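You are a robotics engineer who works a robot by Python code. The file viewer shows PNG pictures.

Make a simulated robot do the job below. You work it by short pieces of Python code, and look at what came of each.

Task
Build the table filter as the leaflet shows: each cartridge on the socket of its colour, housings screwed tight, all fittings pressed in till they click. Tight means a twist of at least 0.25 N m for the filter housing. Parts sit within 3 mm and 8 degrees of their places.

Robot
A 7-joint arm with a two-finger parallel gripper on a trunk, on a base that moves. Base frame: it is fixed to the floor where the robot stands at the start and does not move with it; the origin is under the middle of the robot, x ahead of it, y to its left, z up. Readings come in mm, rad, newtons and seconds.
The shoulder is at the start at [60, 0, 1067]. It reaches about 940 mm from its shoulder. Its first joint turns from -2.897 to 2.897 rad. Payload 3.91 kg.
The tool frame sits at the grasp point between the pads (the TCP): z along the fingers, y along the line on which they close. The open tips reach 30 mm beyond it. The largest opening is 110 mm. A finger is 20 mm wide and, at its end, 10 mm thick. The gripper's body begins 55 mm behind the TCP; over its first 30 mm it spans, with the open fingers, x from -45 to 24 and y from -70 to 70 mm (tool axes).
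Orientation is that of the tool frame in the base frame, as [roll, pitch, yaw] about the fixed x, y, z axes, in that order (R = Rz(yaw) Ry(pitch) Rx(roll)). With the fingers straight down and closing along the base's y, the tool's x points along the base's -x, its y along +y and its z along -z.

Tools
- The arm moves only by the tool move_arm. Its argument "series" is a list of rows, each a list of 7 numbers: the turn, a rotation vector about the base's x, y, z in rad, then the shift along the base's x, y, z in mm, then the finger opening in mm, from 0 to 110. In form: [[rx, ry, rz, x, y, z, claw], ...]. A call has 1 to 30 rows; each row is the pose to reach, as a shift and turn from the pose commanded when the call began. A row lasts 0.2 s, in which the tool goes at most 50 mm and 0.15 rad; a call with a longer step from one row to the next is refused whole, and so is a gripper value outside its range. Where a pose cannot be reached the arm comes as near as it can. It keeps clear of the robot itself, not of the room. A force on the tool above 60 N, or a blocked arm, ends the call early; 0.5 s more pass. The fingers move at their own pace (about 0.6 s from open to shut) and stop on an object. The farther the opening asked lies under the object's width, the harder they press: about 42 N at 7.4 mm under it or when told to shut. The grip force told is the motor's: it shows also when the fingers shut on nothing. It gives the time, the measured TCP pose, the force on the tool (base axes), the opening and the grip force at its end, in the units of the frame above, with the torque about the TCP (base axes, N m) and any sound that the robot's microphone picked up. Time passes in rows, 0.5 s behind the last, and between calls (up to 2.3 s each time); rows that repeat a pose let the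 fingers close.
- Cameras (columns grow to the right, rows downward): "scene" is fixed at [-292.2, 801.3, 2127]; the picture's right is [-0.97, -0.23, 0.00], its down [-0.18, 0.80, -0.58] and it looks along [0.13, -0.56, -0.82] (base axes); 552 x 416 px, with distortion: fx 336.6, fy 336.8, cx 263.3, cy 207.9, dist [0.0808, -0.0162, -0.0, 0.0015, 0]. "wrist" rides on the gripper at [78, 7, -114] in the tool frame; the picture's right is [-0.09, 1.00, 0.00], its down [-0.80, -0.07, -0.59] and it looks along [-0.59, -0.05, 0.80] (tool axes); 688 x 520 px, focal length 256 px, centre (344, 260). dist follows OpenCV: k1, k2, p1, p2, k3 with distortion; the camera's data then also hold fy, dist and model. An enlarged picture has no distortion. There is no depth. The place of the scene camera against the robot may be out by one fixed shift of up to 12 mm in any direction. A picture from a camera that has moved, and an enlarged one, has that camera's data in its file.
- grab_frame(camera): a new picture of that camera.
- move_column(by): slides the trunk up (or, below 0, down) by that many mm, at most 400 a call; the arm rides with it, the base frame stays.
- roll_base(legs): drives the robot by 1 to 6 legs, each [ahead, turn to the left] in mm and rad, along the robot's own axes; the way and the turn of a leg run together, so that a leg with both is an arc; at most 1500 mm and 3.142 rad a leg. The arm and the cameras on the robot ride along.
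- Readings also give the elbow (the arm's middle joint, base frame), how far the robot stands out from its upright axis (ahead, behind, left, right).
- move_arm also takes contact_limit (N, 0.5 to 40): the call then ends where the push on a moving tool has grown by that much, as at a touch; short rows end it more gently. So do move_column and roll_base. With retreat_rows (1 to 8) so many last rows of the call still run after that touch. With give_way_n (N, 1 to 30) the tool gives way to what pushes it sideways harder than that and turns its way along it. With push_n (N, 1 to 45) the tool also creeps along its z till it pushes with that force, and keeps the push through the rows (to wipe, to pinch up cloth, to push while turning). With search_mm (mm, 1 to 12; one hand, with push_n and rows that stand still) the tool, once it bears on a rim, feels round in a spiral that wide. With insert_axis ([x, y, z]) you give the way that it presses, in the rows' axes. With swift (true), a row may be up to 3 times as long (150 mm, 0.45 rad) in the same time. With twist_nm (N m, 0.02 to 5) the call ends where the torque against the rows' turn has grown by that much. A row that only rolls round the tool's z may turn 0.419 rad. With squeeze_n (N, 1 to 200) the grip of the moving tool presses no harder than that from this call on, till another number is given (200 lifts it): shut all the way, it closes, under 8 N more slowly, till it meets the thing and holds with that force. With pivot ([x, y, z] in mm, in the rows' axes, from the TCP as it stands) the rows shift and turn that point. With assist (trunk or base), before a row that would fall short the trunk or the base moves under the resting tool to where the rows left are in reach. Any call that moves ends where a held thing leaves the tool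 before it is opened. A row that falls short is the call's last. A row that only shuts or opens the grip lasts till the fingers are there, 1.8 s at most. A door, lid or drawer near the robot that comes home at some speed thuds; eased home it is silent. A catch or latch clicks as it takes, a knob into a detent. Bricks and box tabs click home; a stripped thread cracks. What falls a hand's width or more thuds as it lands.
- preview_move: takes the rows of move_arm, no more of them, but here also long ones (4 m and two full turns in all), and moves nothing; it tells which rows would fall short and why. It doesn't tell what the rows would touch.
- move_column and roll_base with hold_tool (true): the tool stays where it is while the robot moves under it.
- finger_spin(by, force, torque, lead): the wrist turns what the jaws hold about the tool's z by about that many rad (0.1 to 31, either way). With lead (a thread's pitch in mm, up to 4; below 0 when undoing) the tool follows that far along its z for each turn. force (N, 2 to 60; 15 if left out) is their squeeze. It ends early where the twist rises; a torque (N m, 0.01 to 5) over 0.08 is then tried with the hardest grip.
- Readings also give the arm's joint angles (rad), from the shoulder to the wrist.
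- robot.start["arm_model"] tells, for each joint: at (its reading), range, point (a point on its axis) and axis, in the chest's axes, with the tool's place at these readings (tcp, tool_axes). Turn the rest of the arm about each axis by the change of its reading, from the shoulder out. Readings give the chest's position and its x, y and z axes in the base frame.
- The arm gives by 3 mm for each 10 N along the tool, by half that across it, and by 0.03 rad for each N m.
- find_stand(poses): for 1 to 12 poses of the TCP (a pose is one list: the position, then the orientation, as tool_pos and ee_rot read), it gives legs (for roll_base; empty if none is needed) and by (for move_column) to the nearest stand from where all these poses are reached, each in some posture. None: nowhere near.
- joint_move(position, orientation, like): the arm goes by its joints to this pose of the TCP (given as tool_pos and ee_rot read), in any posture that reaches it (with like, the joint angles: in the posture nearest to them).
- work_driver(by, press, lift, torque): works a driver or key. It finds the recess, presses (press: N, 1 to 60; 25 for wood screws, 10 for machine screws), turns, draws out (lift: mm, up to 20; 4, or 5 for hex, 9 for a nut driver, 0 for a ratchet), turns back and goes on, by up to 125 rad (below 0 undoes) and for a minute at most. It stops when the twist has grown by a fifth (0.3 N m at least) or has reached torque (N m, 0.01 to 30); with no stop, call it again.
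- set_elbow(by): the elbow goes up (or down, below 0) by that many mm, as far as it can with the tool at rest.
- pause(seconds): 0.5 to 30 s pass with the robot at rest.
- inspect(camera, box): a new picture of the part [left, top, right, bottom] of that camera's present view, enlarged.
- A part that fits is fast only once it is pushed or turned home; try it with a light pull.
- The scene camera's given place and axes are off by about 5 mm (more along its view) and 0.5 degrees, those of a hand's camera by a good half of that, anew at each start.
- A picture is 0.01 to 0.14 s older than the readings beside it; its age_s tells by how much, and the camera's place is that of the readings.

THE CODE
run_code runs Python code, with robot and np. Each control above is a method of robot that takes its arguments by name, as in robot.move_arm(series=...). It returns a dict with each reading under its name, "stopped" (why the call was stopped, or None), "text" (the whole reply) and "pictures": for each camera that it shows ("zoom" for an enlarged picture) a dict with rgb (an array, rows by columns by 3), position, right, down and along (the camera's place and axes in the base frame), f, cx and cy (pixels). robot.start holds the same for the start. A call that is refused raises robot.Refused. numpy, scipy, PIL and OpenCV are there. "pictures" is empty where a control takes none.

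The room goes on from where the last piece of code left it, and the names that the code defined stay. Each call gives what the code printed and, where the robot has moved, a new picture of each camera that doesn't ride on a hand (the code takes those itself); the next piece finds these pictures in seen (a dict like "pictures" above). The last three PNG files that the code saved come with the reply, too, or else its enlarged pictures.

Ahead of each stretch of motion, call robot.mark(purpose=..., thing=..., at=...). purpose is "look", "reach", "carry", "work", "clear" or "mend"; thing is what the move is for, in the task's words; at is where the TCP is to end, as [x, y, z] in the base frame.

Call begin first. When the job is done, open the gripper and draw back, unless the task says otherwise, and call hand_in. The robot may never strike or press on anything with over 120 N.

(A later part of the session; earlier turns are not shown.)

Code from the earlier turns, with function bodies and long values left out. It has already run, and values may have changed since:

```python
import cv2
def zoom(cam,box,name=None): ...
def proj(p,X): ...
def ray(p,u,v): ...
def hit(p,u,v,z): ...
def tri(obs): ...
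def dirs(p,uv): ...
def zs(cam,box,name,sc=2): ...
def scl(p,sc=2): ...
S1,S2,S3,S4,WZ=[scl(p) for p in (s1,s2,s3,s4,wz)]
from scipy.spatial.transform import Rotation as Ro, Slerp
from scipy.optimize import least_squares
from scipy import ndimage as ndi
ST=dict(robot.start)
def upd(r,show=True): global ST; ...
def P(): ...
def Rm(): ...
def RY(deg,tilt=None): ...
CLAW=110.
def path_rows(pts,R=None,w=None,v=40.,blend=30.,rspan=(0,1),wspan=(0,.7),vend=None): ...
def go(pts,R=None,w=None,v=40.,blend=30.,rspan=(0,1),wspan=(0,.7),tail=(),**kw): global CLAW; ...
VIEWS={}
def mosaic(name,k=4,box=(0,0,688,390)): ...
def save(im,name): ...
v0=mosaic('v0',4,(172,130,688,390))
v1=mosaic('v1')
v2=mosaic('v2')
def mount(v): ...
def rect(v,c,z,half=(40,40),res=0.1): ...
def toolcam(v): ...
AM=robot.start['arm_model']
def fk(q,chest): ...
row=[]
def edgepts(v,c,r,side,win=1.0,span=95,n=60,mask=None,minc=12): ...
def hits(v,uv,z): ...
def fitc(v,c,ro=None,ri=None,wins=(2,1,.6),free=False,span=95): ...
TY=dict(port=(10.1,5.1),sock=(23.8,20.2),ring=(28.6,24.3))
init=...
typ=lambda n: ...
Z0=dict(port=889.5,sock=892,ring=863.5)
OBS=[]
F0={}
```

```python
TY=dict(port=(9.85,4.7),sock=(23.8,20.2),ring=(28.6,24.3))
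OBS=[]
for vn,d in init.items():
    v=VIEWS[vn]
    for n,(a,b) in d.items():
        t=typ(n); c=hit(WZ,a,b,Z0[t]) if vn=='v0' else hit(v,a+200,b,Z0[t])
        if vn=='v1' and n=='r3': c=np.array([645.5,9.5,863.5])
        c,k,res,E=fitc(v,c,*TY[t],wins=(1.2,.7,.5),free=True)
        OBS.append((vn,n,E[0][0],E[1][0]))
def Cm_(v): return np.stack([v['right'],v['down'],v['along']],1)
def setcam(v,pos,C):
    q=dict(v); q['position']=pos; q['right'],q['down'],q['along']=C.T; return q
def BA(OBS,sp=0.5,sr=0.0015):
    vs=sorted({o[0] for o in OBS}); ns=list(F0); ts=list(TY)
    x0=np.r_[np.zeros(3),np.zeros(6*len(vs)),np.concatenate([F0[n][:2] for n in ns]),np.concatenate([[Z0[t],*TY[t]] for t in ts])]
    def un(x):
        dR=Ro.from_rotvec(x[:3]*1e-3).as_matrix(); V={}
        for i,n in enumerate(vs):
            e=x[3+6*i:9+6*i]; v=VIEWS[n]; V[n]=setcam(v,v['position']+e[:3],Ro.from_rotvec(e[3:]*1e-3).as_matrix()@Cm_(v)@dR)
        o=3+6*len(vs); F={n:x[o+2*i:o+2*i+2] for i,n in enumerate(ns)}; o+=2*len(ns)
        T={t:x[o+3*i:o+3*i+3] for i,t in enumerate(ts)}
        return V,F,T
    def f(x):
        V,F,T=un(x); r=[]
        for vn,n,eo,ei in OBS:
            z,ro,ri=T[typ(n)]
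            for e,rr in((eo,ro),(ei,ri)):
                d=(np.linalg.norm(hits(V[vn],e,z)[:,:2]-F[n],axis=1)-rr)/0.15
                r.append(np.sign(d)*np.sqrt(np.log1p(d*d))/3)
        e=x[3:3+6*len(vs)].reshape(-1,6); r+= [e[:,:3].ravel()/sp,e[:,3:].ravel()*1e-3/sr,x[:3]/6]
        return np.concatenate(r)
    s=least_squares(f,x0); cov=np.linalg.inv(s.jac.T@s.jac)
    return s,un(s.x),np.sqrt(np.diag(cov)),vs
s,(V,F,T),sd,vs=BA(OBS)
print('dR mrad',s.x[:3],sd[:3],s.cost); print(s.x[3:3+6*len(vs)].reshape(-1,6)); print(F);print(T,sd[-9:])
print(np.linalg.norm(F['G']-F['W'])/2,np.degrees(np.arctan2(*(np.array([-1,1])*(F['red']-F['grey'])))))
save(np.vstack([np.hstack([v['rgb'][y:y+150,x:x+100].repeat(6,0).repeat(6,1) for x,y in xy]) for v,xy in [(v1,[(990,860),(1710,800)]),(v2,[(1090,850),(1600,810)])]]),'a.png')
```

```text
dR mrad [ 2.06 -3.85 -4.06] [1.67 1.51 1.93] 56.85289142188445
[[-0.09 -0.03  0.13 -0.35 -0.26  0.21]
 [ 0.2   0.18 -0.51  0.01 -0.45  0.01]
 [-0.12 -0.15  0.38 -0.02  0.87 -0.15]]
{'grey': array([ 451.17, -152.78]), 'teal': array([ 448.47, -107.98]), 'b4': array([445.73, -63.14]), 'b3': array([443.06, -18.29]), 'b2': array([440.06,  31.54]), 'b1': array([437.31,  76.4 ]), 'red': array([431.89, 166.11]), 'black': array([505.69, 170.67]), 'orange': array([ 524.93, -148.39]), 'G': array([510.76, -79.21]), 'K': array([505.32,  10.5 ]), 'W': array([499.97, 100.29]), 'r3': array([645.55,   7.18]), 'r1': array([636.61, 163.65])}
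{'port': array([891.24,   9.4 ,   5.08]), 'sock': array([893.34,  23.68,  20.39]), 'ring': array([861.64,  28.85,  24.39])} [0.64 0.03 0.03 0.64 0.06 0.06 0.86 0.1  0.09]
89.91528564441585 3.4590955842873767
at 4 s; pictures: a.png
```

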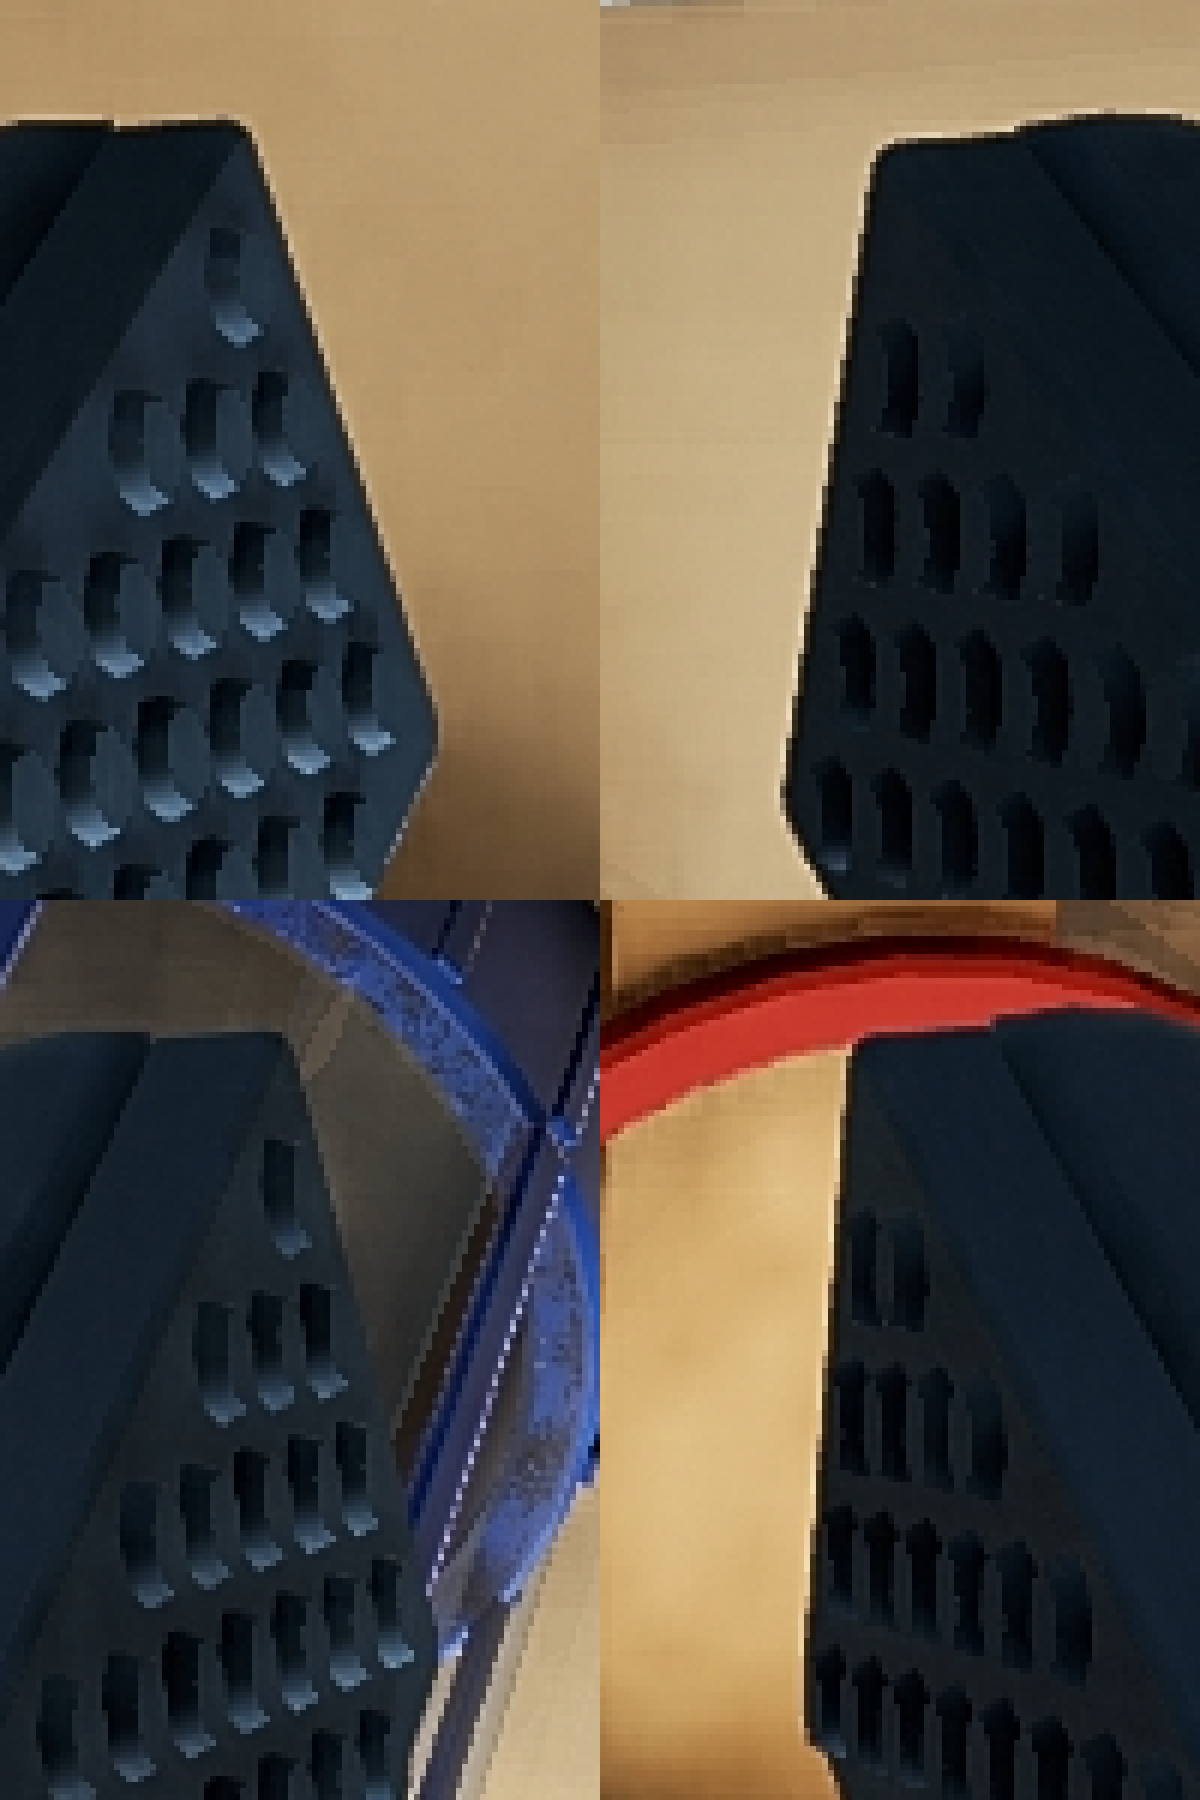

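View /workdir/runs/start0/a.png

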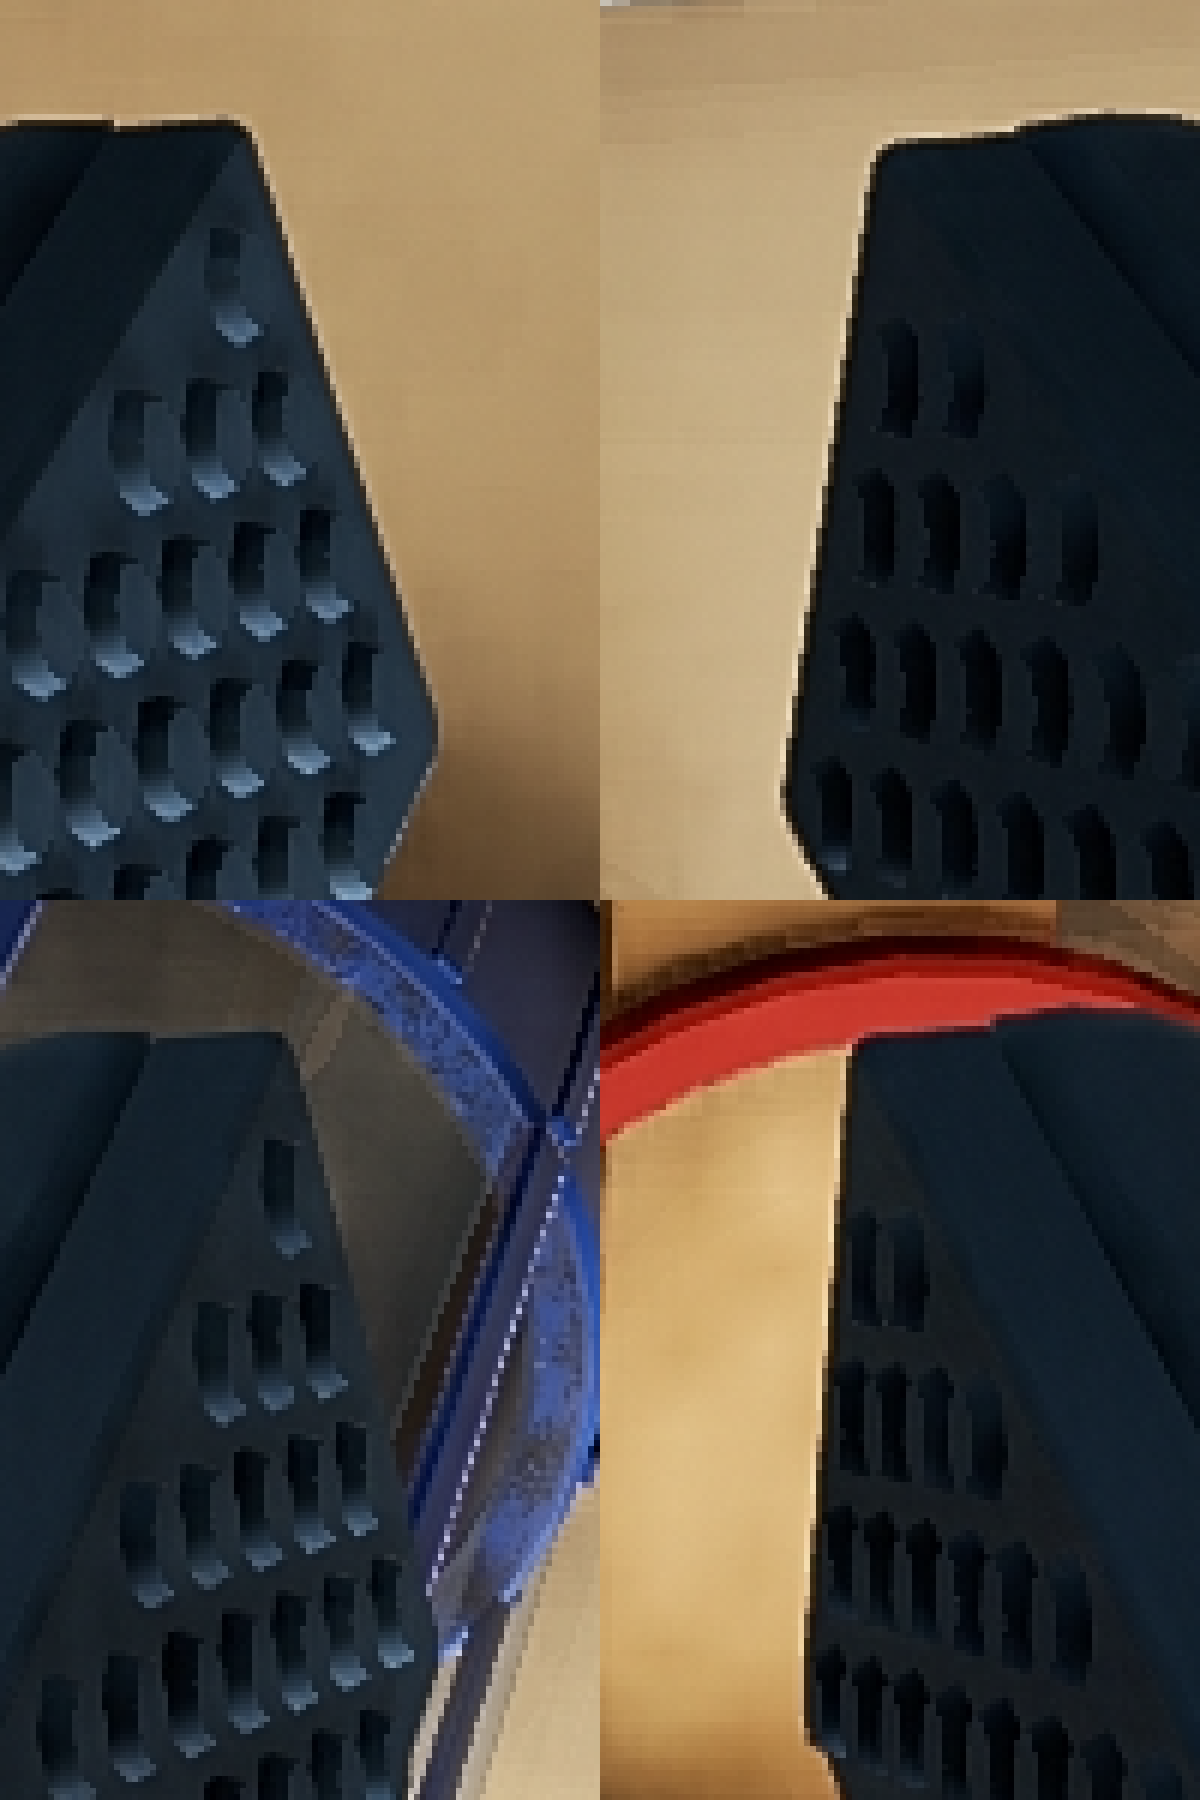

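```python
dR=Ro.from_rotvec(s.x[:3]*1e-3).as_matrix()
Cn=Ro.from_euler('xyz',[-36.52,0.0,95.04],degrees=True).as_matrix()   # reported mount
Ct=Cn@dR
def tray(u,v_): 
    d=Ct@np.array([(u-1376)/1025.6,(v_-1040)/1025.6,1]); return d[:2]/d[2]
a=[tray(1032,879.7),tray(1063.8,983),tray(1755.7,824),tray(1740.5,937),tray(1137.7,871.8),tray(1641.5,833)]
np.set_printoptions(precision=4); print(np.array(a))
s1_=a[2][1]-a[0][1]; s2_=a[5][1]-a[4][1]
print(109.8/s1_,76/s2_,33.8/(s1_-s2_), 20/(a[0][0]-a[1][0]), 20/(a[2][0]-a[3][0]))
print('centre',np.mean(a[:4],0),np.mean(a[4:],0))
np.set_printoptions(precision=2)
V1,V2=V['v1'],V['v2']
for n,a_,b_ in [('teal',(278,556),(187+200,836)),('cap3',(150,507),(268+200,1003))]:
    print(n,tri([(S1,*a_),(V2,*b_)]))
# scene-camera offset from the known sockets
sp=dict(orange=(560,79),grey=(719,99),teal=(685,176),b4=(649,256),b3=(611,338),b2=(568,432),b1=(527,520),red=(443,705),black=(265,680))
for n,a_ in sp.items(): print(n,hit(S2,*a_,891.8)[:2]-F[n])
print(hit(S4,737,235,862)[:2]-F['r3'],hit(S4,518,633,862)[:2]-F['r1'])
```

```text
[[-0.4871 -0.4239]
 [-0.6216 -0.4252]
 [-0.4872  0.3508]
 [-0.6246  0.3518]
 [-0.4874 -0.3069]
 [-0.4874  0.2326]]
141.7411992800805 140.87366390894735 143.7314420534158 148.6337016010329 145.63381376661525
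centre [-0.5551 -0.0366] [-0.4874 -0.0372]
teal (array([ 628.91, -334.63,  820.91]), [array([-0.9, -3.3]), array([ 2.9, -2.5])])
cap3 (array([ 718.96, -384.04,  782.25]), [array([-8. , -9.5]), array([  4.2, -10. ])])
orange [-16.19  -8.06]
grey [-14.99  -8.45]
teal [-15.38  -8.7 ]
b4 [-15.49  -8.62]
b3 [-15.19  -8.78]
b2 [-15.03  -9.15]
b1 [-14.56  -9.22]
red [-14.54  -9.62]
black [-15.54  -9.24]
[-17.9   -7.45] [-17.03  -8.3 ]
at 4 s; pictures: none, as the robot has not moved
```

```python
T_REP=np.array([78.5,8.5,-115.9]); T_TRUE=np.array([79.8,5.3,-113.7])
def cor(v):
    Rt=Cm_(v)@Cn.T; U,_,Vt=np.linalg.svd(Rt); Rt=U@Vt
    q=setcam(v,v['position']+Rt@(T_TRUE-T_REP),Rt@Ct); q['tcp']=v['position']-Rt@T_REP; q['Rt']=Rt; return q
sh=RY(3.4).apply(T_TRUE-T_REP); print(sh)
FE={n:np.r_[F[n],T[typ(n)][0]]+sh for n in F}
TY={t:tuple(T[t][1:]) for t in T}
CV={n:setcam(V[n],V[n]['position']+sh,Cm_(V[n])) for n in V}
EST={}
def est():
    c=cor(robot.grab_frame(camera='wrist')['pictures']['wrist'])
    p,R=fk(ST['joint angles'],np.array(ST['chest position'])-[0.5,0,0])
    EST['p']=(c['tcp']+p)/2; EST['R']=Ro.concatenate([R,Ro.from_matrix(c['Rt'])]).mean(); EST['d']=c['tcp']-p
def P(): return EST['p'].copy()
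def Rm(): return EST['R']
def upd(r,show=True):
    global ST
    ST=r; est()
    extra=[l for l in r['text'].split('\n') if l.split(':')[0] not in ('time_s','tool_pos','ee_rot','wrist_force','moment','width','grasp_force','joint angles','elbow','trunk travel left (down, up)','robot x, y, heading','stands out','chest position','chest axes',"joints allow a turn about the tool's z of")]
    if show: print('t',r['time_s'],'P',P(),'rot°',np.degrees((Rm()*RY(0).inv()).as_rotvec()),'F',r['wrist_force'],'M',r['moment'],'w',r['width'],'g',r['grasp_force'],'stop',r['stopped'],extra)
    return r
upd(ST); print(EST['d'])
C1,C2=CV['v1'],CV['v2']
for n,a_,b_ in [('man corner',(981,844),(487,647)),('bar3 top far L',(1403,1078),(1153,1002)),('bar3 near top R',(1463,947),(1205,815)),('bar3 near bot R',(1461,932),(1204,801)),('leaf foot',(2058,1035),(1984,950)),('man corner2',(2095,751),(2016,513))]:
    print(n,tri([(C1,a_[0]+200,a_[1]),(C2,b_[0]+200,b_[1])]))
def sccor(p,x):
    Rr=Ro.from_rotvec(x[3:]*1e-3).as_matrix(); return setcam(p,p['position']+x[:3],Rr@Cm_(p))
SO=[(S2,a_,FE[n]+[0,0,.6]) for n,a_ in sp.items()]+[(S4,(737,235),FE['r3']),(S4,(518,633),FE['r1'])]
def fitscene():
    f=lambda x:np.concatenate([(proj(sccor(p,x),X)-a_)/1.5 for p,a_,X in SO]+[x[:3]/9,x[3:]/7])
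    r=least_squares(f,np.zeros(6)); print(r.x,r.fun[:-6].round(1)); return r.x
XS=fitscene()
Sc=lambda p:sccor(p,XS)
for n,a_,b_ in [('teal',(278,556),(187+200,836)),('cap3',(150,507),(268+200,1003))]:
    print(n,tri([(Sc(S1),*a_),(C2,*b_)]))
for n,a_,b_ in [('gauge',(530,443),(462+200,805)),('riser',(312,329),(487+200,1047)),('orange',(602,340),(292+200,808)),('red',(461,587),(667+200,788))]:
    print(n,tri([(Sc(S1),*a_),(C1,*b_)]))
```

```text
[-1.11 -3.27 -2.2 ]
t 4.1 P [ 564.78    0.98 1025.35] rot° [ 0.21 -0.14  3.7 ] F [0.2, -0.2, -0.2] M [0.0, -0.01, -0.01] w 76.0 g 0.1 stop None []
[ 0.56 -0.45  0.39]
man corner (array([ 554.05, -173.2 ,  876.31]), [array([ 0., -0.]), array([-0.1, -0. ])])
bar3 top far L (array([679.03, -12.17, 854.82]), [array([-0.1,  0.5]), array([ 0.2, -0.6])])
bar3 near top R (array([612.92,   5.32, 854.92]), [array([ 0.8, -1.4]), array([-0.9,  1.9])])
bar3 near bot R (array([610.97,   5.48, 847.77]), [array([-0. ,  0.1]), array([ 0.1, -0.1])])
leaf foot (array([671.99, 268.11, 843.19]), [array([-0.2,  0.1]), array([ 0.3, -0.1])])
man corner2 (array([531.88, 192.29, 877.32]), [array([-0.5,  0.2]), array([ 0.8, -0.3])])
[-0.15  7.23 -5.27 -0.17 -8.95  1.19] [-0.3  0.   0.5  0.2 -0.2  0.2 -0.4 -0.1 -0.1 -0.1 -0.1  0.2  0.5  0.3  0.2  0.5 -0.3  0.1 -0.5 -0.6  0.5 -0.3]
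teal (array([ 603.43, -279.84,  875.46]), [array([0.6, 0.9]), array([-1.4,  0.9])])
cap3 (array([ 673.33, -310.02,  855.65]), [array([1.2, 1.1]), array([-0.9,  1.5])])
gauge (array([ 527.21, -335.55,  893.5 ]), [array([-0.8,  1. ]), array([-2. , -0.5])])
riser (array([ 582.25, -317.01,  952.68]), [array([3. , 0.3]), array([1.5, 2.6])])
orange (array([ 533.49, -407.08,  876.96]), [array([0. , 0.7]), array([-1.2,  0.2])])
red (array([ 526.19, -269.76,  887.51]), [array([ 0.6, -0.3]), array([0.4, 0.3])])
at 4 s; pictures: none, as the robot has not moved
```

```python
def circ(c,r,n=90):
    A=np.linspace(0,2*np.pi,n); return np.stack([c[0]+r*np.cos(A),c[1]+r*np.sin(A),np.full(n,c[2])],1)
def draw(v,circles,box=None,sc=1,col=(0,255,0),dots=True):
    im=v['rgb'] if box is None else v['rgb'][box[1]:box[3],box[0]:box[2]]
    im=np.ascontiguousarray(cv2.resize(im,None,fx=sc,fy=sc,interpolation=cv2.INTER_CUBIC))
    o=np.zeros(2) if box is None else np.array(box[:2])
    for c,r in circles:
        for u in (proj(v,circ(c,r,48))-o)*sc: cv2.circle(im,(int(u[0]),int(u[1])),1,col,-1)
    return im
SS3=Sc(S3)
for n,b_,t_ in [('h1',(332,750),(211,569)),('h2',(727,582),(634,398)),('h3',(765,362),(676,172))]:
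    print(n,[hit(SS3,*t_,z) for z in (965,975,985)])
print(tri([(SS3,(720),(562)),(C1,1228+200,1018),]))
print(tri([(SS3,(757),(341)),(C1,935+200,1110),(C2,548+200,1038)]))
for n,t_ in [('g',(299,352)),('w',(374,238)),('k',(444,127))]: print(n,[hit(SS3,*t_,z) for z in (945,955,965)])
for n,a_ in dict(g=(394,510),w=(467,397),k=(532,288),h1=(332,750),h2=(727,582),h3=(765,362)).items(): print(n,hit(SS3,*a_,847.5))
save(np.hstack([rect(C1,(640,-86),868,(40,40)),rect(C2,(680,-212),868,(40,40))]),'a.png')
```

```text
h1 [array([762.98,  29.47, 965.  ]), array([753.85,  36.2 , 975.  ]), array([744.73,  42.94, 985.  ])]
h2 [array([640.21, -93.9 , 965.  ]), array([632.15, -86.1 , 975.  ]), array([624.09, -78.3 , 985.  ])]
h3 [array([ 686. , -221.2,  965. ]), array([ 677.54, -212.3 ,  975.  ]), array([ 669.09, -203.4 ,  985.  ])]
(array([634.78, -87.75, 869.17]), [array([-0.4, -0.4]), array([-0. , -0.6])])
(array([ 680.33, -212.98,  867.91]), [array([-1.7,  2.2]), array([ 0.2, -0.3]), array([-4.9, -0. ])])
g [array([ 809.93, -102.57,  945.  ]), array([800.56, -94.83, 955.  ]), array([791.2 , -87.09, 965.  ])]
w [array([ 813.67, -172.05,  945.  ]), array([ 804.27, -163.72,  955.  ]), array([ 794.88, -155.38,  965.  ])]
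k [array([ 818.83, -242.72,  945.  ]), array([ 809.39, -233.79,  955.  ]), array([ 799.95, -224.86,  965.  ])]
g [808.21 -99.19 847.5 ]
w [ 810.53 -169.3   847.5 ]
k [ 815.37 -239.53  847.5 ]
h1 [764.51  30.79 847.5 ]
h2 [642.09 -93.15 847.5 ]
h3 [ 686.25 -219.63  847.5 ]
at 4 s; pictures: a.png
```

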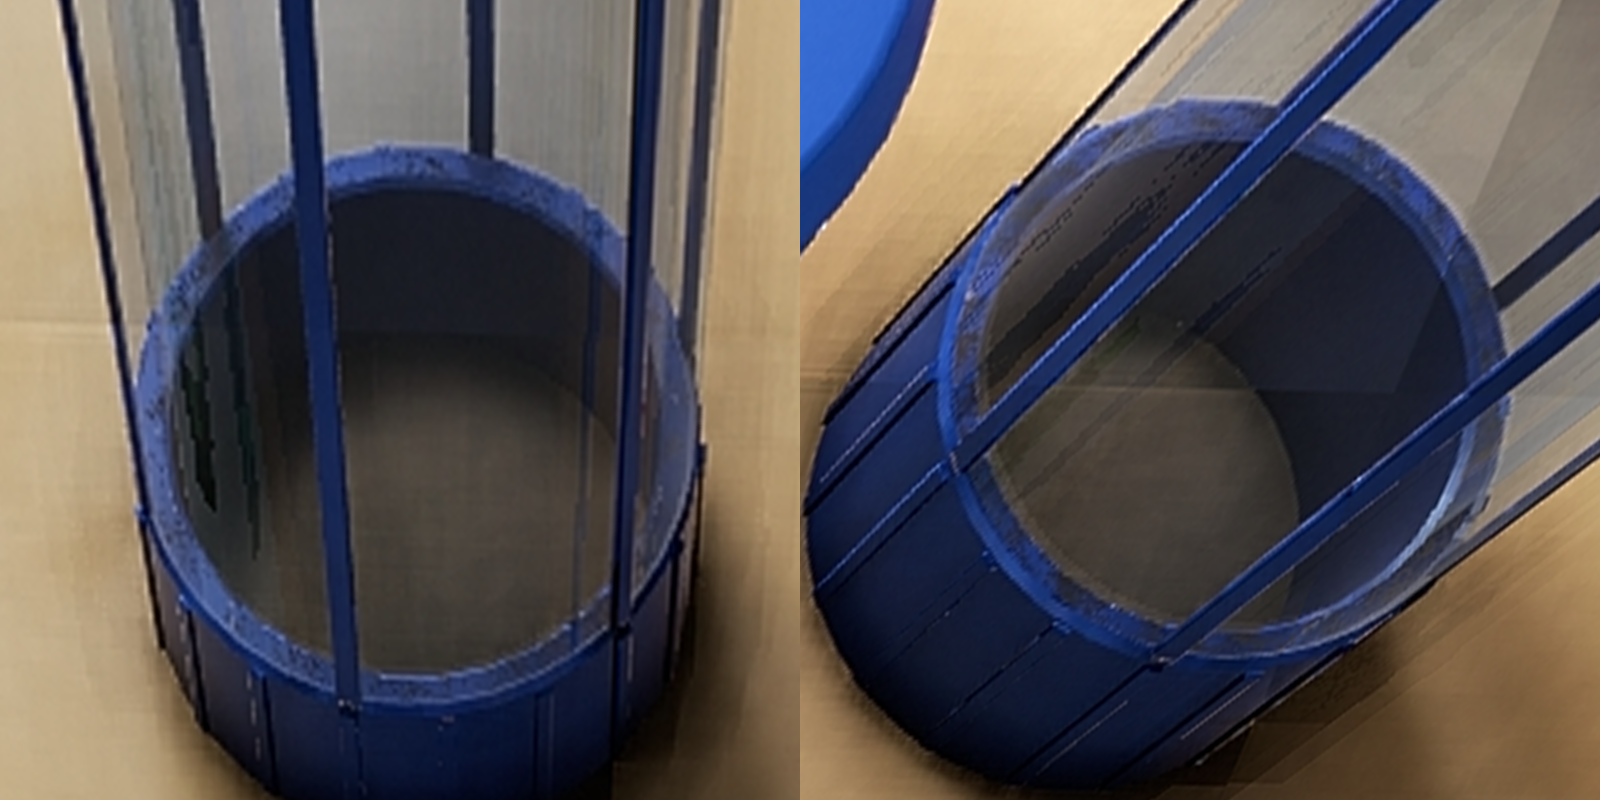

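```python
for u,v_ in [(703,1224),(2095,1143)]:
    t=tray(u,v_); print(T_TRUE[:2]+t*(113.7-55))
YAW=3.46
c=FE['r3']
r=go([[c[0],c[1]+1,955],[c[0],c[1]+.5,900]],R=RY(YAW),w=66,v=35,blend=40)
def look(name,k=4,box=(172,65,516,325)):
    v=cor(mosaic(name,k,box)); CV[name]=v; return v
v=look('r3h')
print(fitc(v,FE['r3'],*TY['ring'],free=True)[:3],FE['r3'])
save(draw(v,[(FE['r3'],TY['ring'][0])]),'a.png')
```

```text
[ 22.54 -55.67]
[22.42 55.11]
t 5.9 P [645.76   3.56 899.09] rot° [-0.27  0.01  3.25] F [0.1, -0.2, 0.3] M [0.01, -0.05, 0.02] w 65.9 g 0.0 stop None []
(array([644.74,   3.73, 859.44]), np.float64(0.9988946669988904), np.float64(0.04010893542068672)) [644.44   3.91 859.44]
at 6 s; pictures: scene, a.png
```

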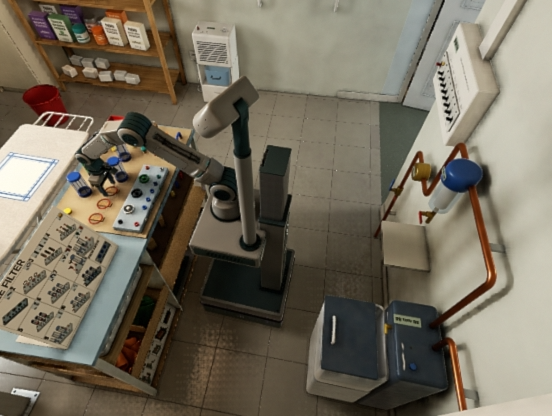

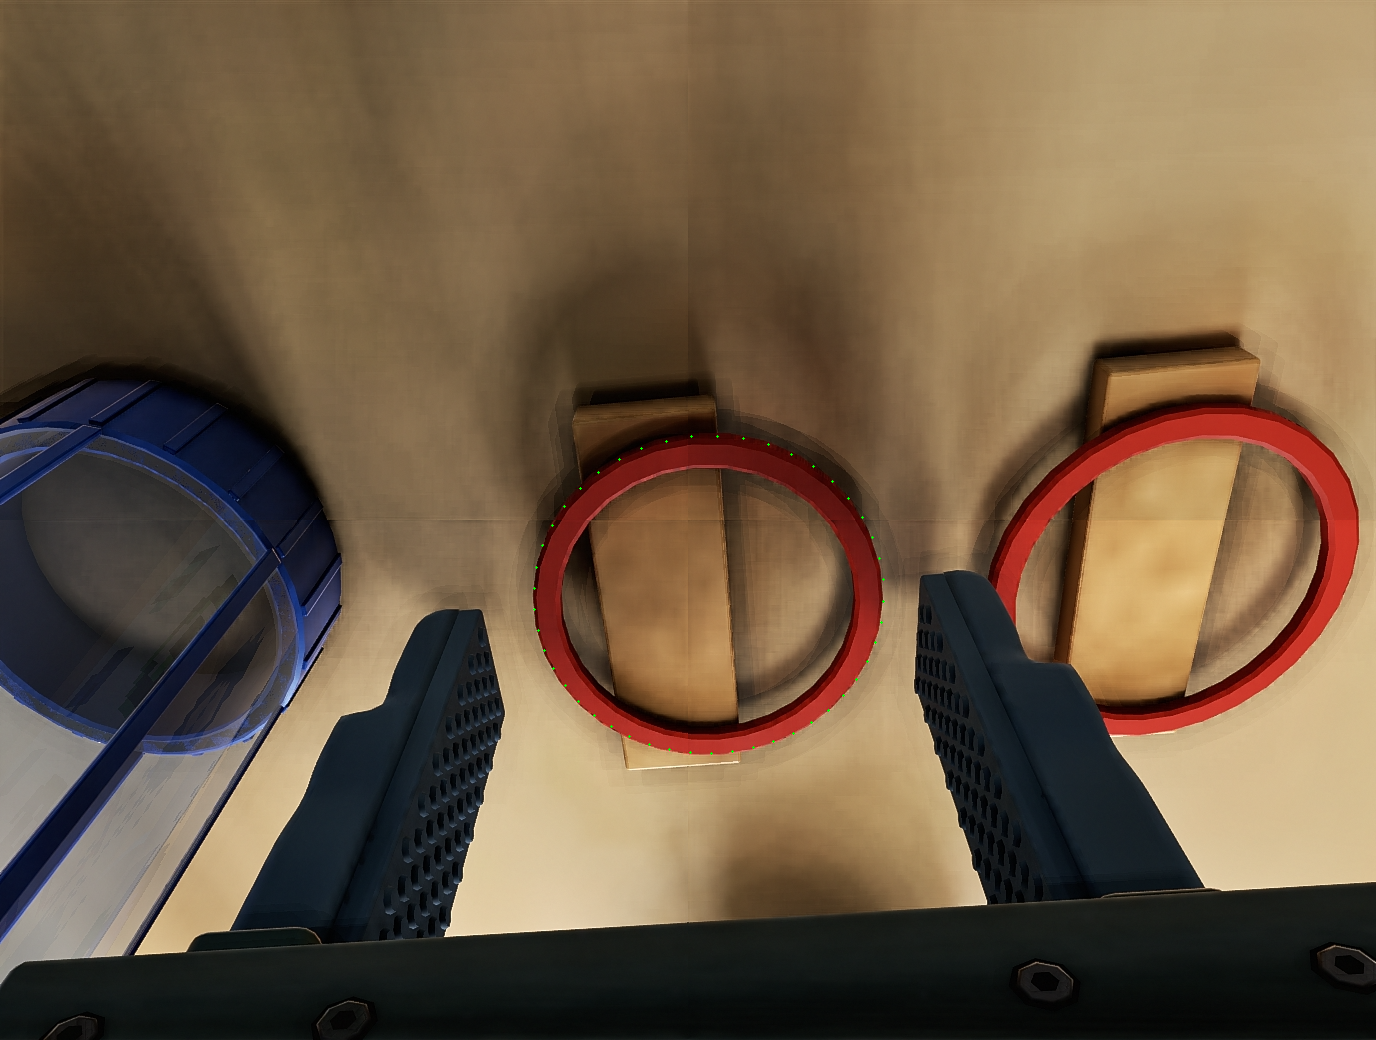

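View /workdir/runs/start0/a.png

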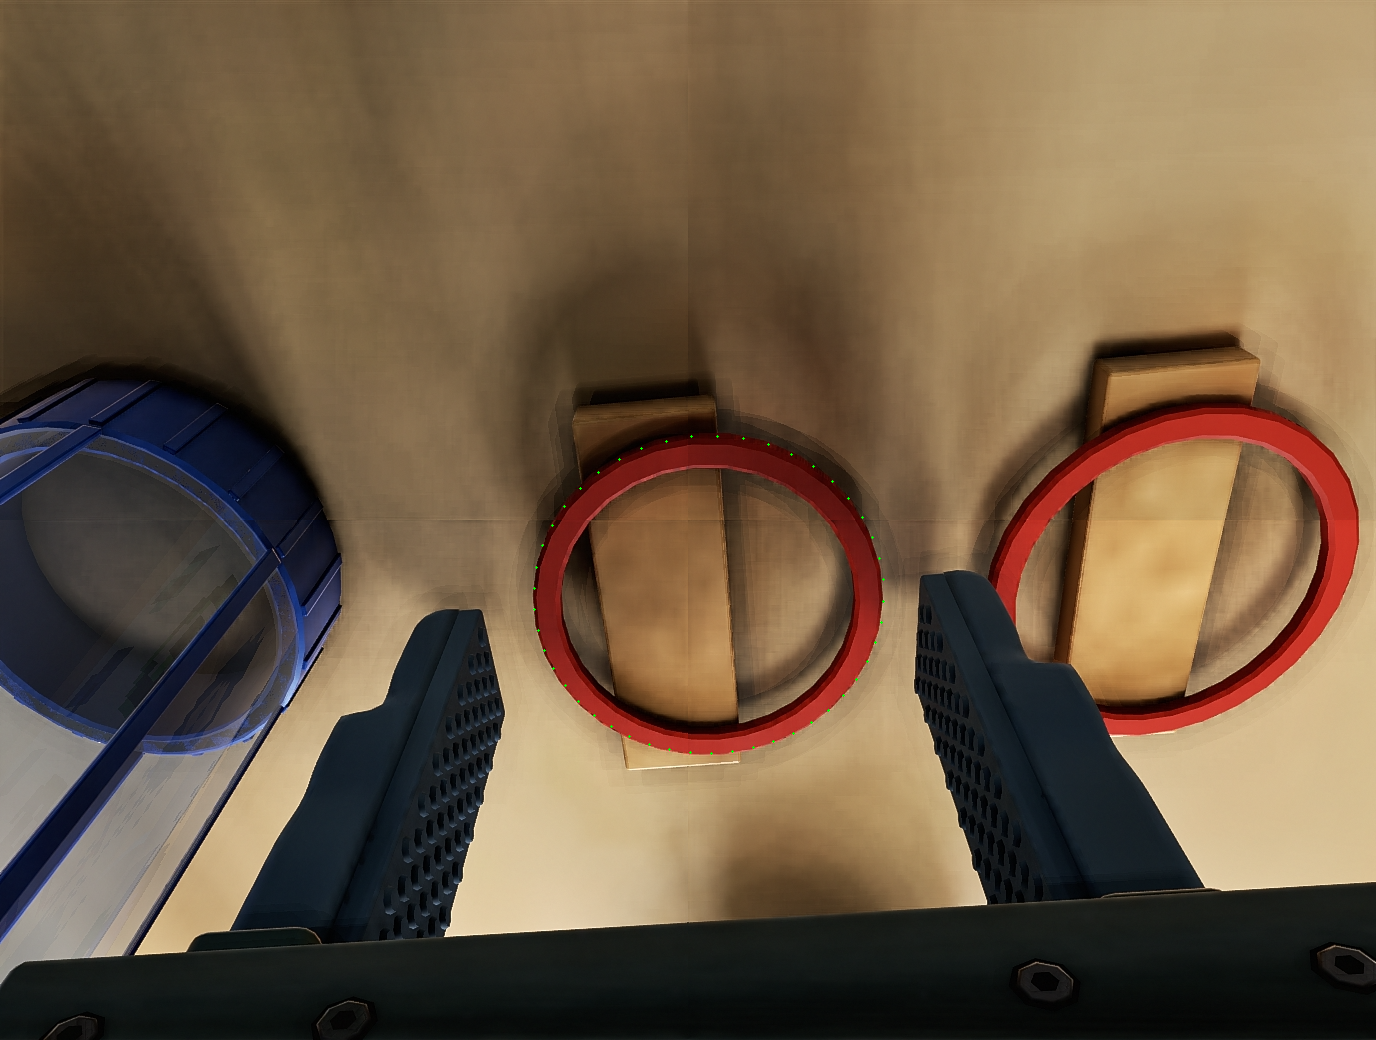

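```python
CMD={'p':P()+[-.5,.9,.7],'R':RY(3.5)}
def go(pts,R=None,w=None,v=40.,blend=30.,rspan=(0,1),wspan=(0,.7),tail=(),a=None,pre=(),show=True,**kw):
    """a: weight of the dead-reckoned command as the base (long moves), else the measured pose"""
    global CLAW
    if a is None: a=0.7 if np.linalg.norm(np.array(pts[-1])-P())>45 else 0.
    keep=dict(EST)
    EST['p']=a*CMD['p']+(1-a)*keep['p']
    EST['R']=Ro.from_rotvec(max(a,.5)*(CMD['R']*keep['R'].inv()).as_rotvec())*keep['R']
    b=EST['p'].copy(); bR=EST['R']
    try:
        if len(pre): CLAW=float(pre[-1])
        rows,w1=path_rows(pts,R,w,v,blend,rspan,wspan)
    finally: EST.update(keep)
    rows=[[0.]*6+[float(t)] for t in pre]+rows
    for t in tail: rows.append(rows[-1][:6]+[float(t)])
    r=robot.move_arm(series=rows,**kw); CLAW=rows[-1][6]
    upd(r,show)
    if r['stopped'] or 'push_n' in kw: CMD['p']=P(); CMD['R']=Rm()
    else:
        CMD['p']=0.5*(CMD['p']+b)+np.array(rows[-1][3:6]); CMD['R']=Ro.from_rotvec(rows[-1][:3])*bR
    return r
robot.mark(purpose='reach',thing='O-ring',at=[644.6,3.8,884])
r=go([[644.6,3.8,883.8]],R=RY(YAW),v=8,tail=[0],squeeze_n=12)
v=look('r3g')
print(fitc(v,FE['r3'],*TY['ring'],free=True,span=60)[:3],FE['r3'],v['tcp'])
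save(draw(v,[(FE['r3'],TY['ring'][0])],box=(300,300,1100,1000),sc=1.5),'a.png')
```

```text
t 7.7 P [643.86   4.85 885.12] rot° [-0.27 -0.01  3.21] F [-0.3, -0.2, 0.5] M [0.01, -0.02, -0.02] w 57.3 g 11.1 stop None []
(array([643.96,   4.55, 859.44]), np.float64(1.003519558917934), np.float64(0.11505250801202038)) [644.44   3.91 859.44] [643.32   4.58 885.1 ]
at 8 s; pictures: scene, a.png
```

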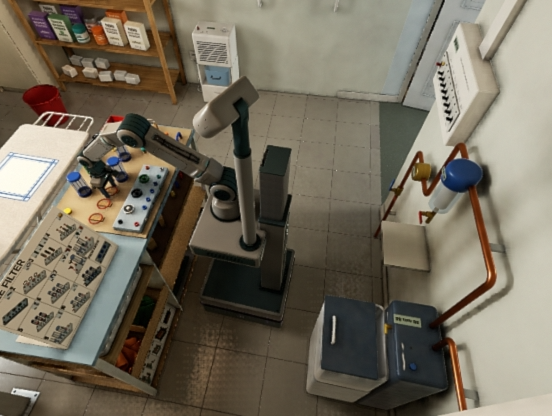

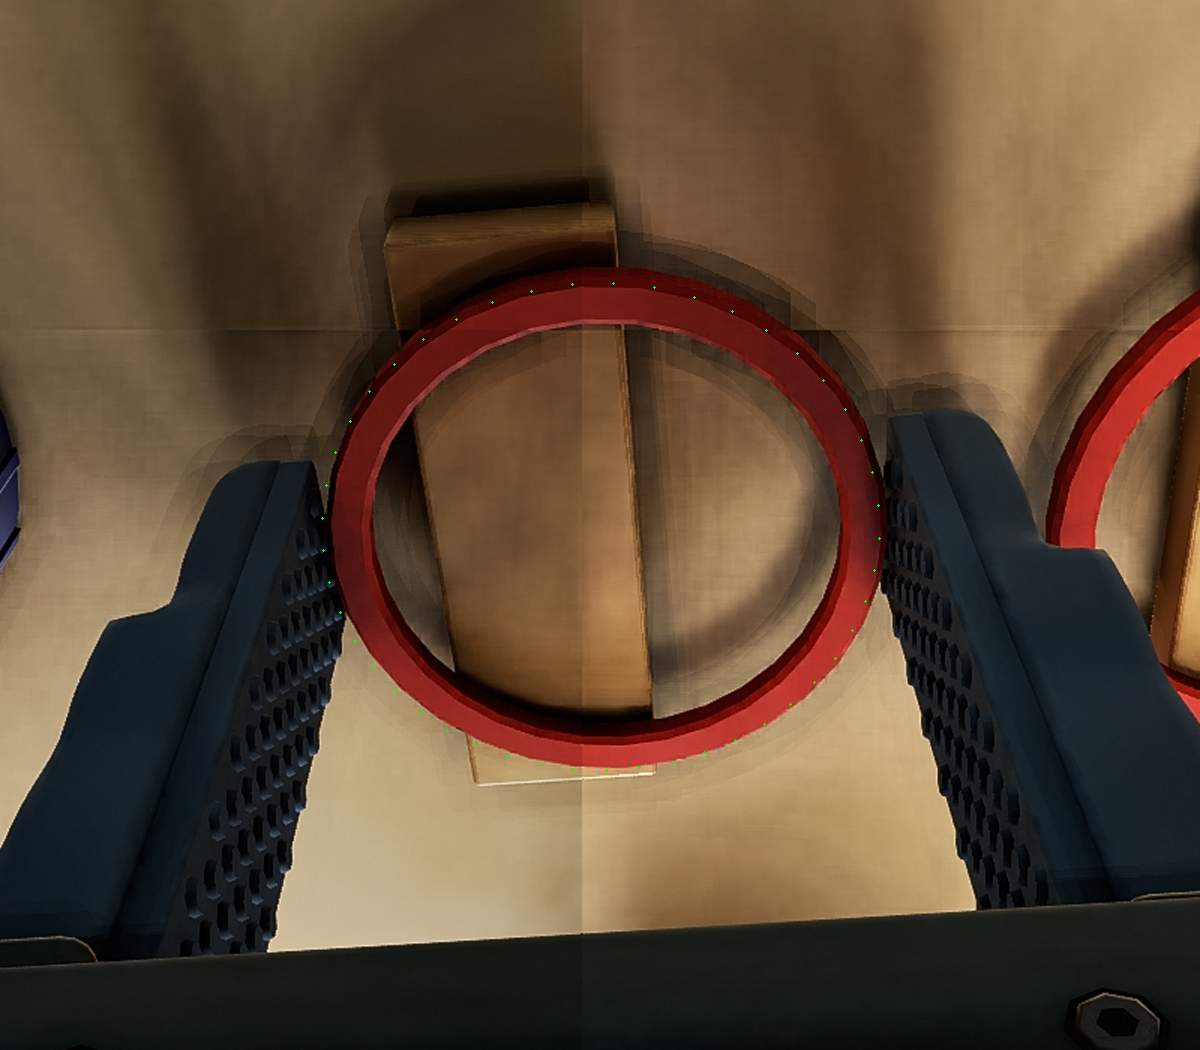

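```python
def locate(v,names,wins=(1.5,.8,.5),span=95,show=True,spr=1.0):
    """refine the camera pose of v on known circles"""
    x=np.zeros(6); v0_=v
    mk=lambda x:setcam(v0_,v0_['position']+x[:3],Ro.from_rotvec(x[3:]*1e-3).as_matrix()@Cm_(v0_))
    for win in wins:
        w=mk(x); E=[]
        for n in names:
            ro,ri=TY[typ(n)]
            for r_,sd_ in((ro,'far'),(ri,'near')):
                e=edgepts(w,FE[n],r_,sd_,win,span)
                if len(e): E.append((e,FE[n],r_))
        def f(x):
            w=mk(x); d=np.concatenate([np.linalg.norm(hits(w,e,c[2])[:,:2]-c[:2],axis=1)-r_ for e,c,r_ in E])/.12
            return np.r_[np.sign(d)*np.sqrt(np.log1p(d*d))/2.5,x[:3]/spr,x[3:]/1.2]
        s_=least_squares(f,x); x=s_.x
    w=mk(x); w['Rt']=Cm_(w)@Ct.T; w['tcp']=w['position']-w['Rt']@T_TRUE
    if show: print('locate',x,'med',np.median(abs(s_.fun[:-6])).round(2),'n',len(s_.fun),'tcp',w['tcp'])
    return w
def tview(v): return setcam(v,T_TRUE*[-1,1,-1],np.diag([-1.,1,-1])@Ct)   # view in an upright hand frame: x ahead, y left, z up, origin TCP
def t2w(v,p): return v['tcp']+v['Rt']@(np.array(p)*[-1,1,-1])
def fit3(v,c,ro,ri,wins=(1.5,.8,.5),span=70,zs=3.):
    c=np.array(c,float)
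    for win in wins:
        E=[(edgepts(v,c,r_,sd_,win,span),r_) for r_,sd_ in((ro,'far'),(ri,'near')) if r_]
        c0=c.copy()
        def f(x):
            d=np.concatenate([np.linalg.norm(hits(v,e,x[2])[:,:2]-x[:2],axis=1)-r_ for e,r_ in E])/.12
            return np.r_[np.sign(d)*np.sqrt(np.log1p(d*d))/2.5,(x[2]-c0[2])/zs]
        s_=least_squares(f,c); c=s_.x
    return c,np.median(abs(s_.fun)).round(2),len(s_.fun)
print(fit3(tview(v),[0.6,0,-25.7],*TY['ring']))
G=FE['G']; print(G)
robot.mark(purpose='carry',thing='O-ring',at=[G[0],G[1],909])
r=go([[644,5,945],[560,-15,948],[G[0]-.5,G[1],945],[G[0]-.5,G[1],927]],R=RY(YAW),v=35,blend=35)
v=look('g_h',box=(86,0,602,325)); 
rc=fit3(tview(v),[0.6,0,-25.7],*TY['ring']); print(rc)
w=locate(v,['K','orange','teal','b4','b3','grey','G'])
print('ring',t2w(w,rc[0]),'off',t2w(w,rc[0])-G)
save(draw(w,[(FE[n],r_) for n in ['K','orange','teal','b4','b3','grey','G'] for r_ in TY[typ(n)]]),'a.png')
```

```text
(array([  0.38,   0.01, -25.2 ]), np.float64(0.32), 121)
[509.65 -82.48 891.14]
t 10.0 P [508.86 -83.74 927.01] rot° [-0.27 -0.06  3.2 ] F [0.2, 0.7, -0.8] M [0.01, 0.01, 0.03] w 57.5 g 10.6 stop None []
(array([  0.62,   0.18, -25.49]), np.float64(0.31), 119)
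locate [ 1.3   1.2   0.09  1.69 -0.64 -0.55] med 0.08 n 807 tcp [509.28 -83.19 927.2 ]
ring [509.93 -83.07 901.71] off [ 0.27 -0.59 10.57]
at 10 s; pictures: scene
```

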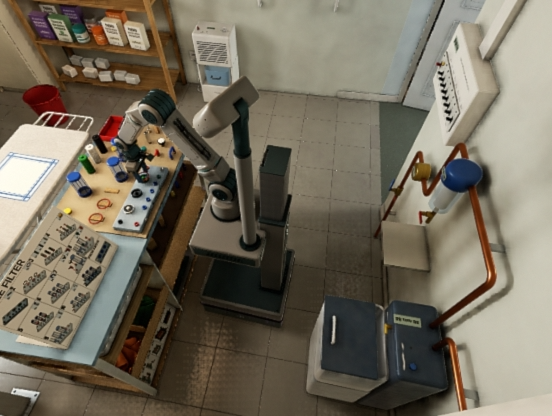

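View /workdir/runs/start0/a.png

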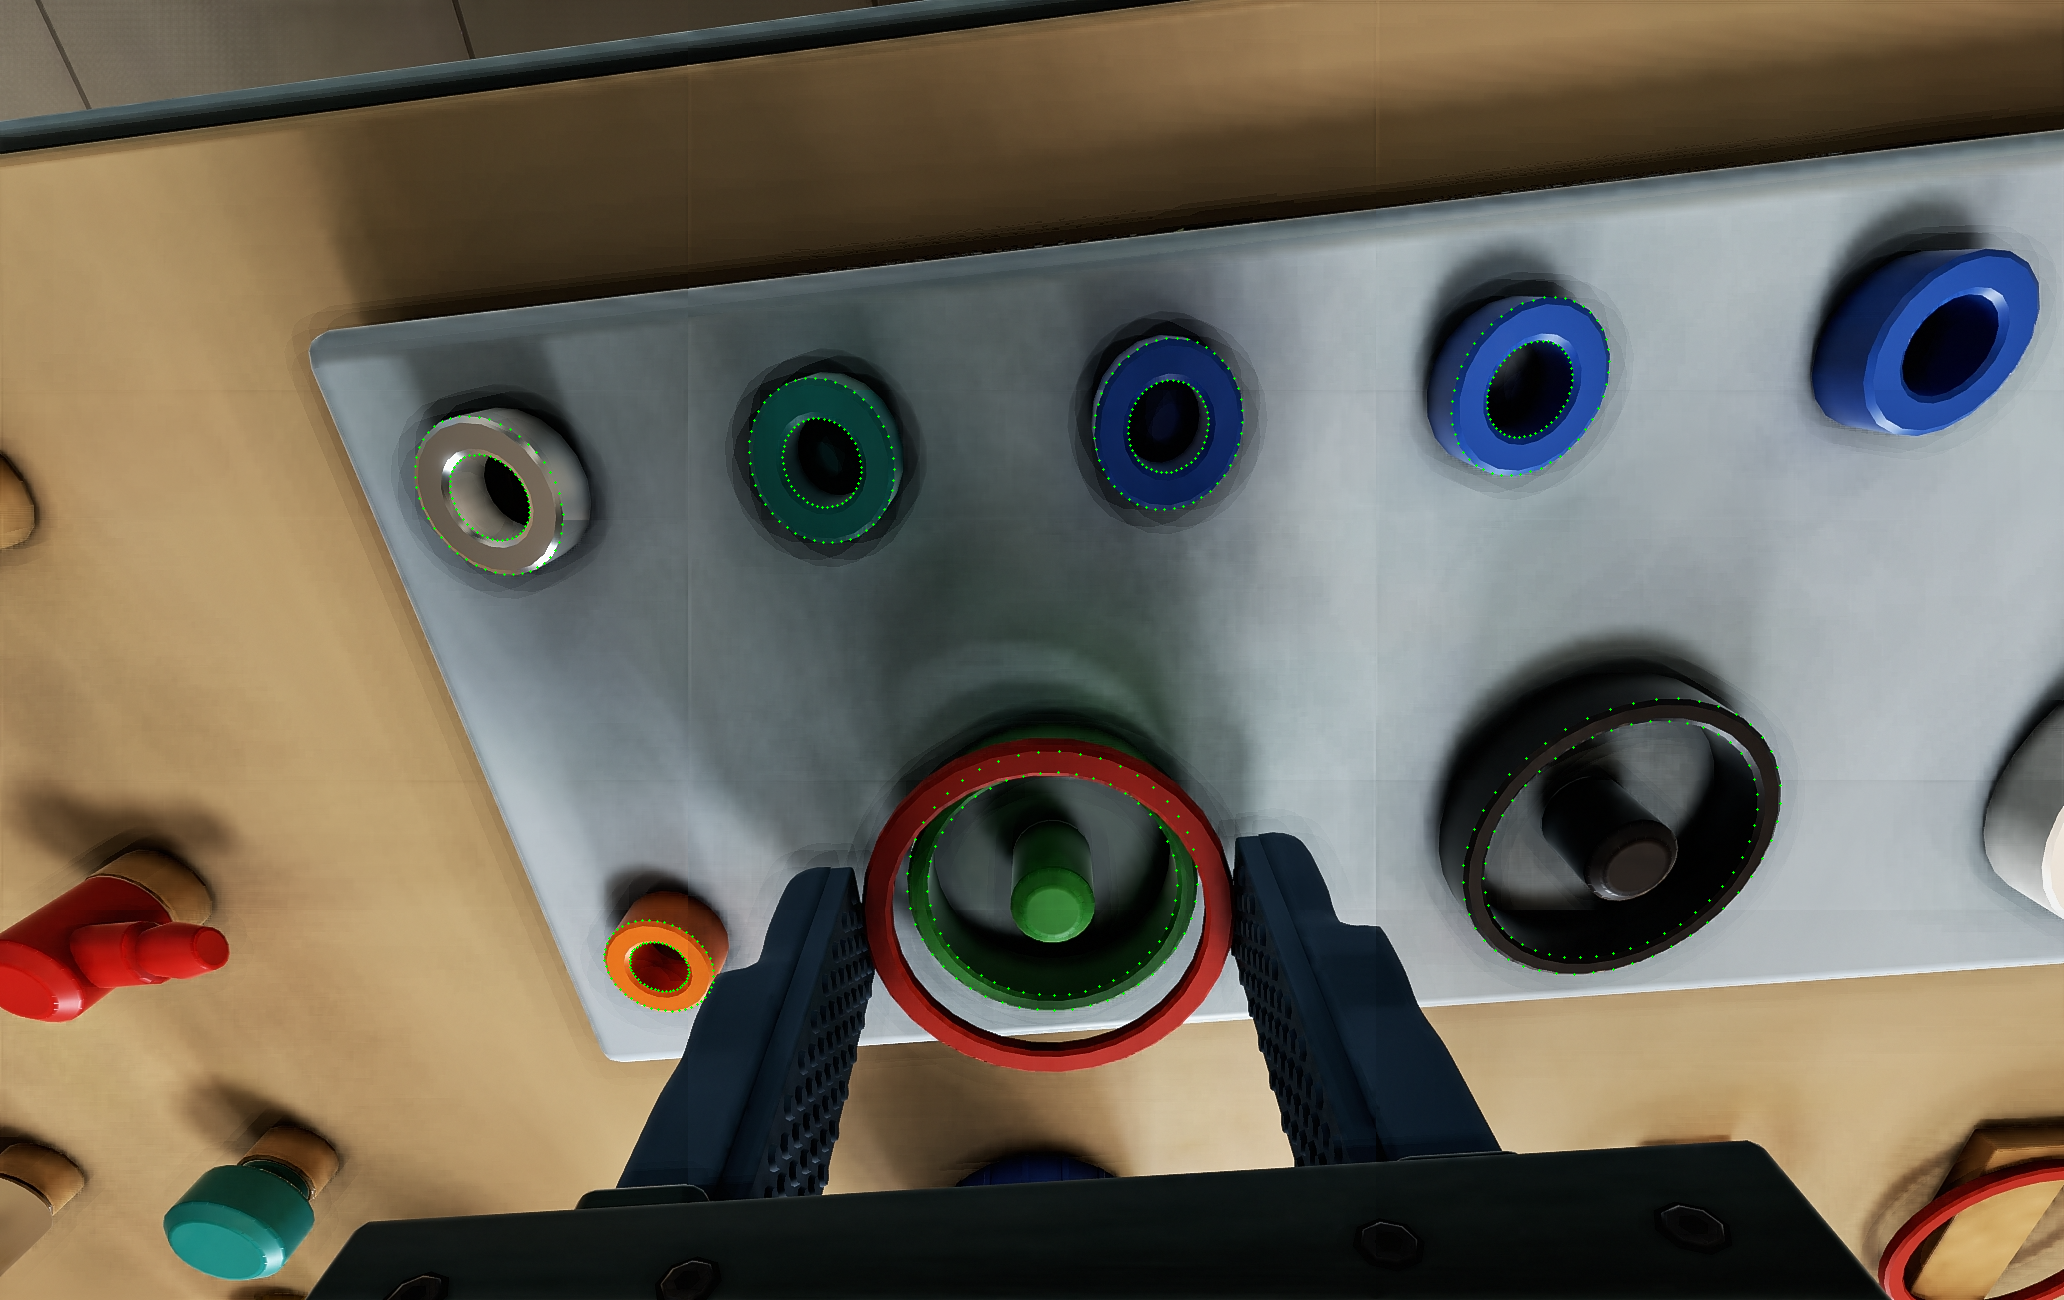

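```python
def rel(rows,show=True,**kw):
    """rows of [dx,dy,dz] or [dx,dy,dz,claw], from the commanded pose"""
    global CLAW
    S=[];c=CLAW
    for q in rows:
        if len(q)==4: c=float(q[3])
        S.append([0.,0.,0.,float(q[0]),float(q[1]),float(q[2]),c])
    r=robot.move_arm(series=S,**kw); upd(r,show)
    if r['stopped'] or 'push_n' in kw: CMD['p']=P(); CMD['R']=Rm()
    else: CMD['p']=CMD['p']+S[-1][3:6]
    if not r['stopped']: CLAW=c
    return r
def down(d,dz,step=3.,first=2.):
    n=int(np.ceil((dz-first)/step)); return [[d[0],d[1],-z] for z in np.linspace(first,dz,n+1)]
r=rel(down((-.27,.59),20.5,3),contact_limit=4)
v=look('g_d',box=(86,0,602,325)); 
rc=fit3(tview(v),[0.6,0,-25.7],*TY['ring']); print(rc)
w=locate(v,['K','teal','b4','b3','grey','G'])
print('ring',t2w(w,rc[0]),'off',t2w(w,rc[0])-G)
save(w['rgb'][600:1250,650:1500],'a.png')
```

```text
t 11.9 P [508.86 -81.44 908.39] rot° [-0.23 -0.01  3.29] F [-0.4, -0.5, 0.7] M [0.03, -0.02, -0.03] w 57.5 g 10.8 stop None []
(array([ -0.13,   0.3 , -24.54]), np.float64(0.3), 88)
locate [ 0.38  0.38 -0.11  0.19 -0.61 -0.35] med 0.18 n 702 tcp [508.85 -81.7  908.33]
ring [508.71 -81.51 883.78] off [-0.94  0.97 -7.36]
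at 12 s; pictures: scene, a.png
```

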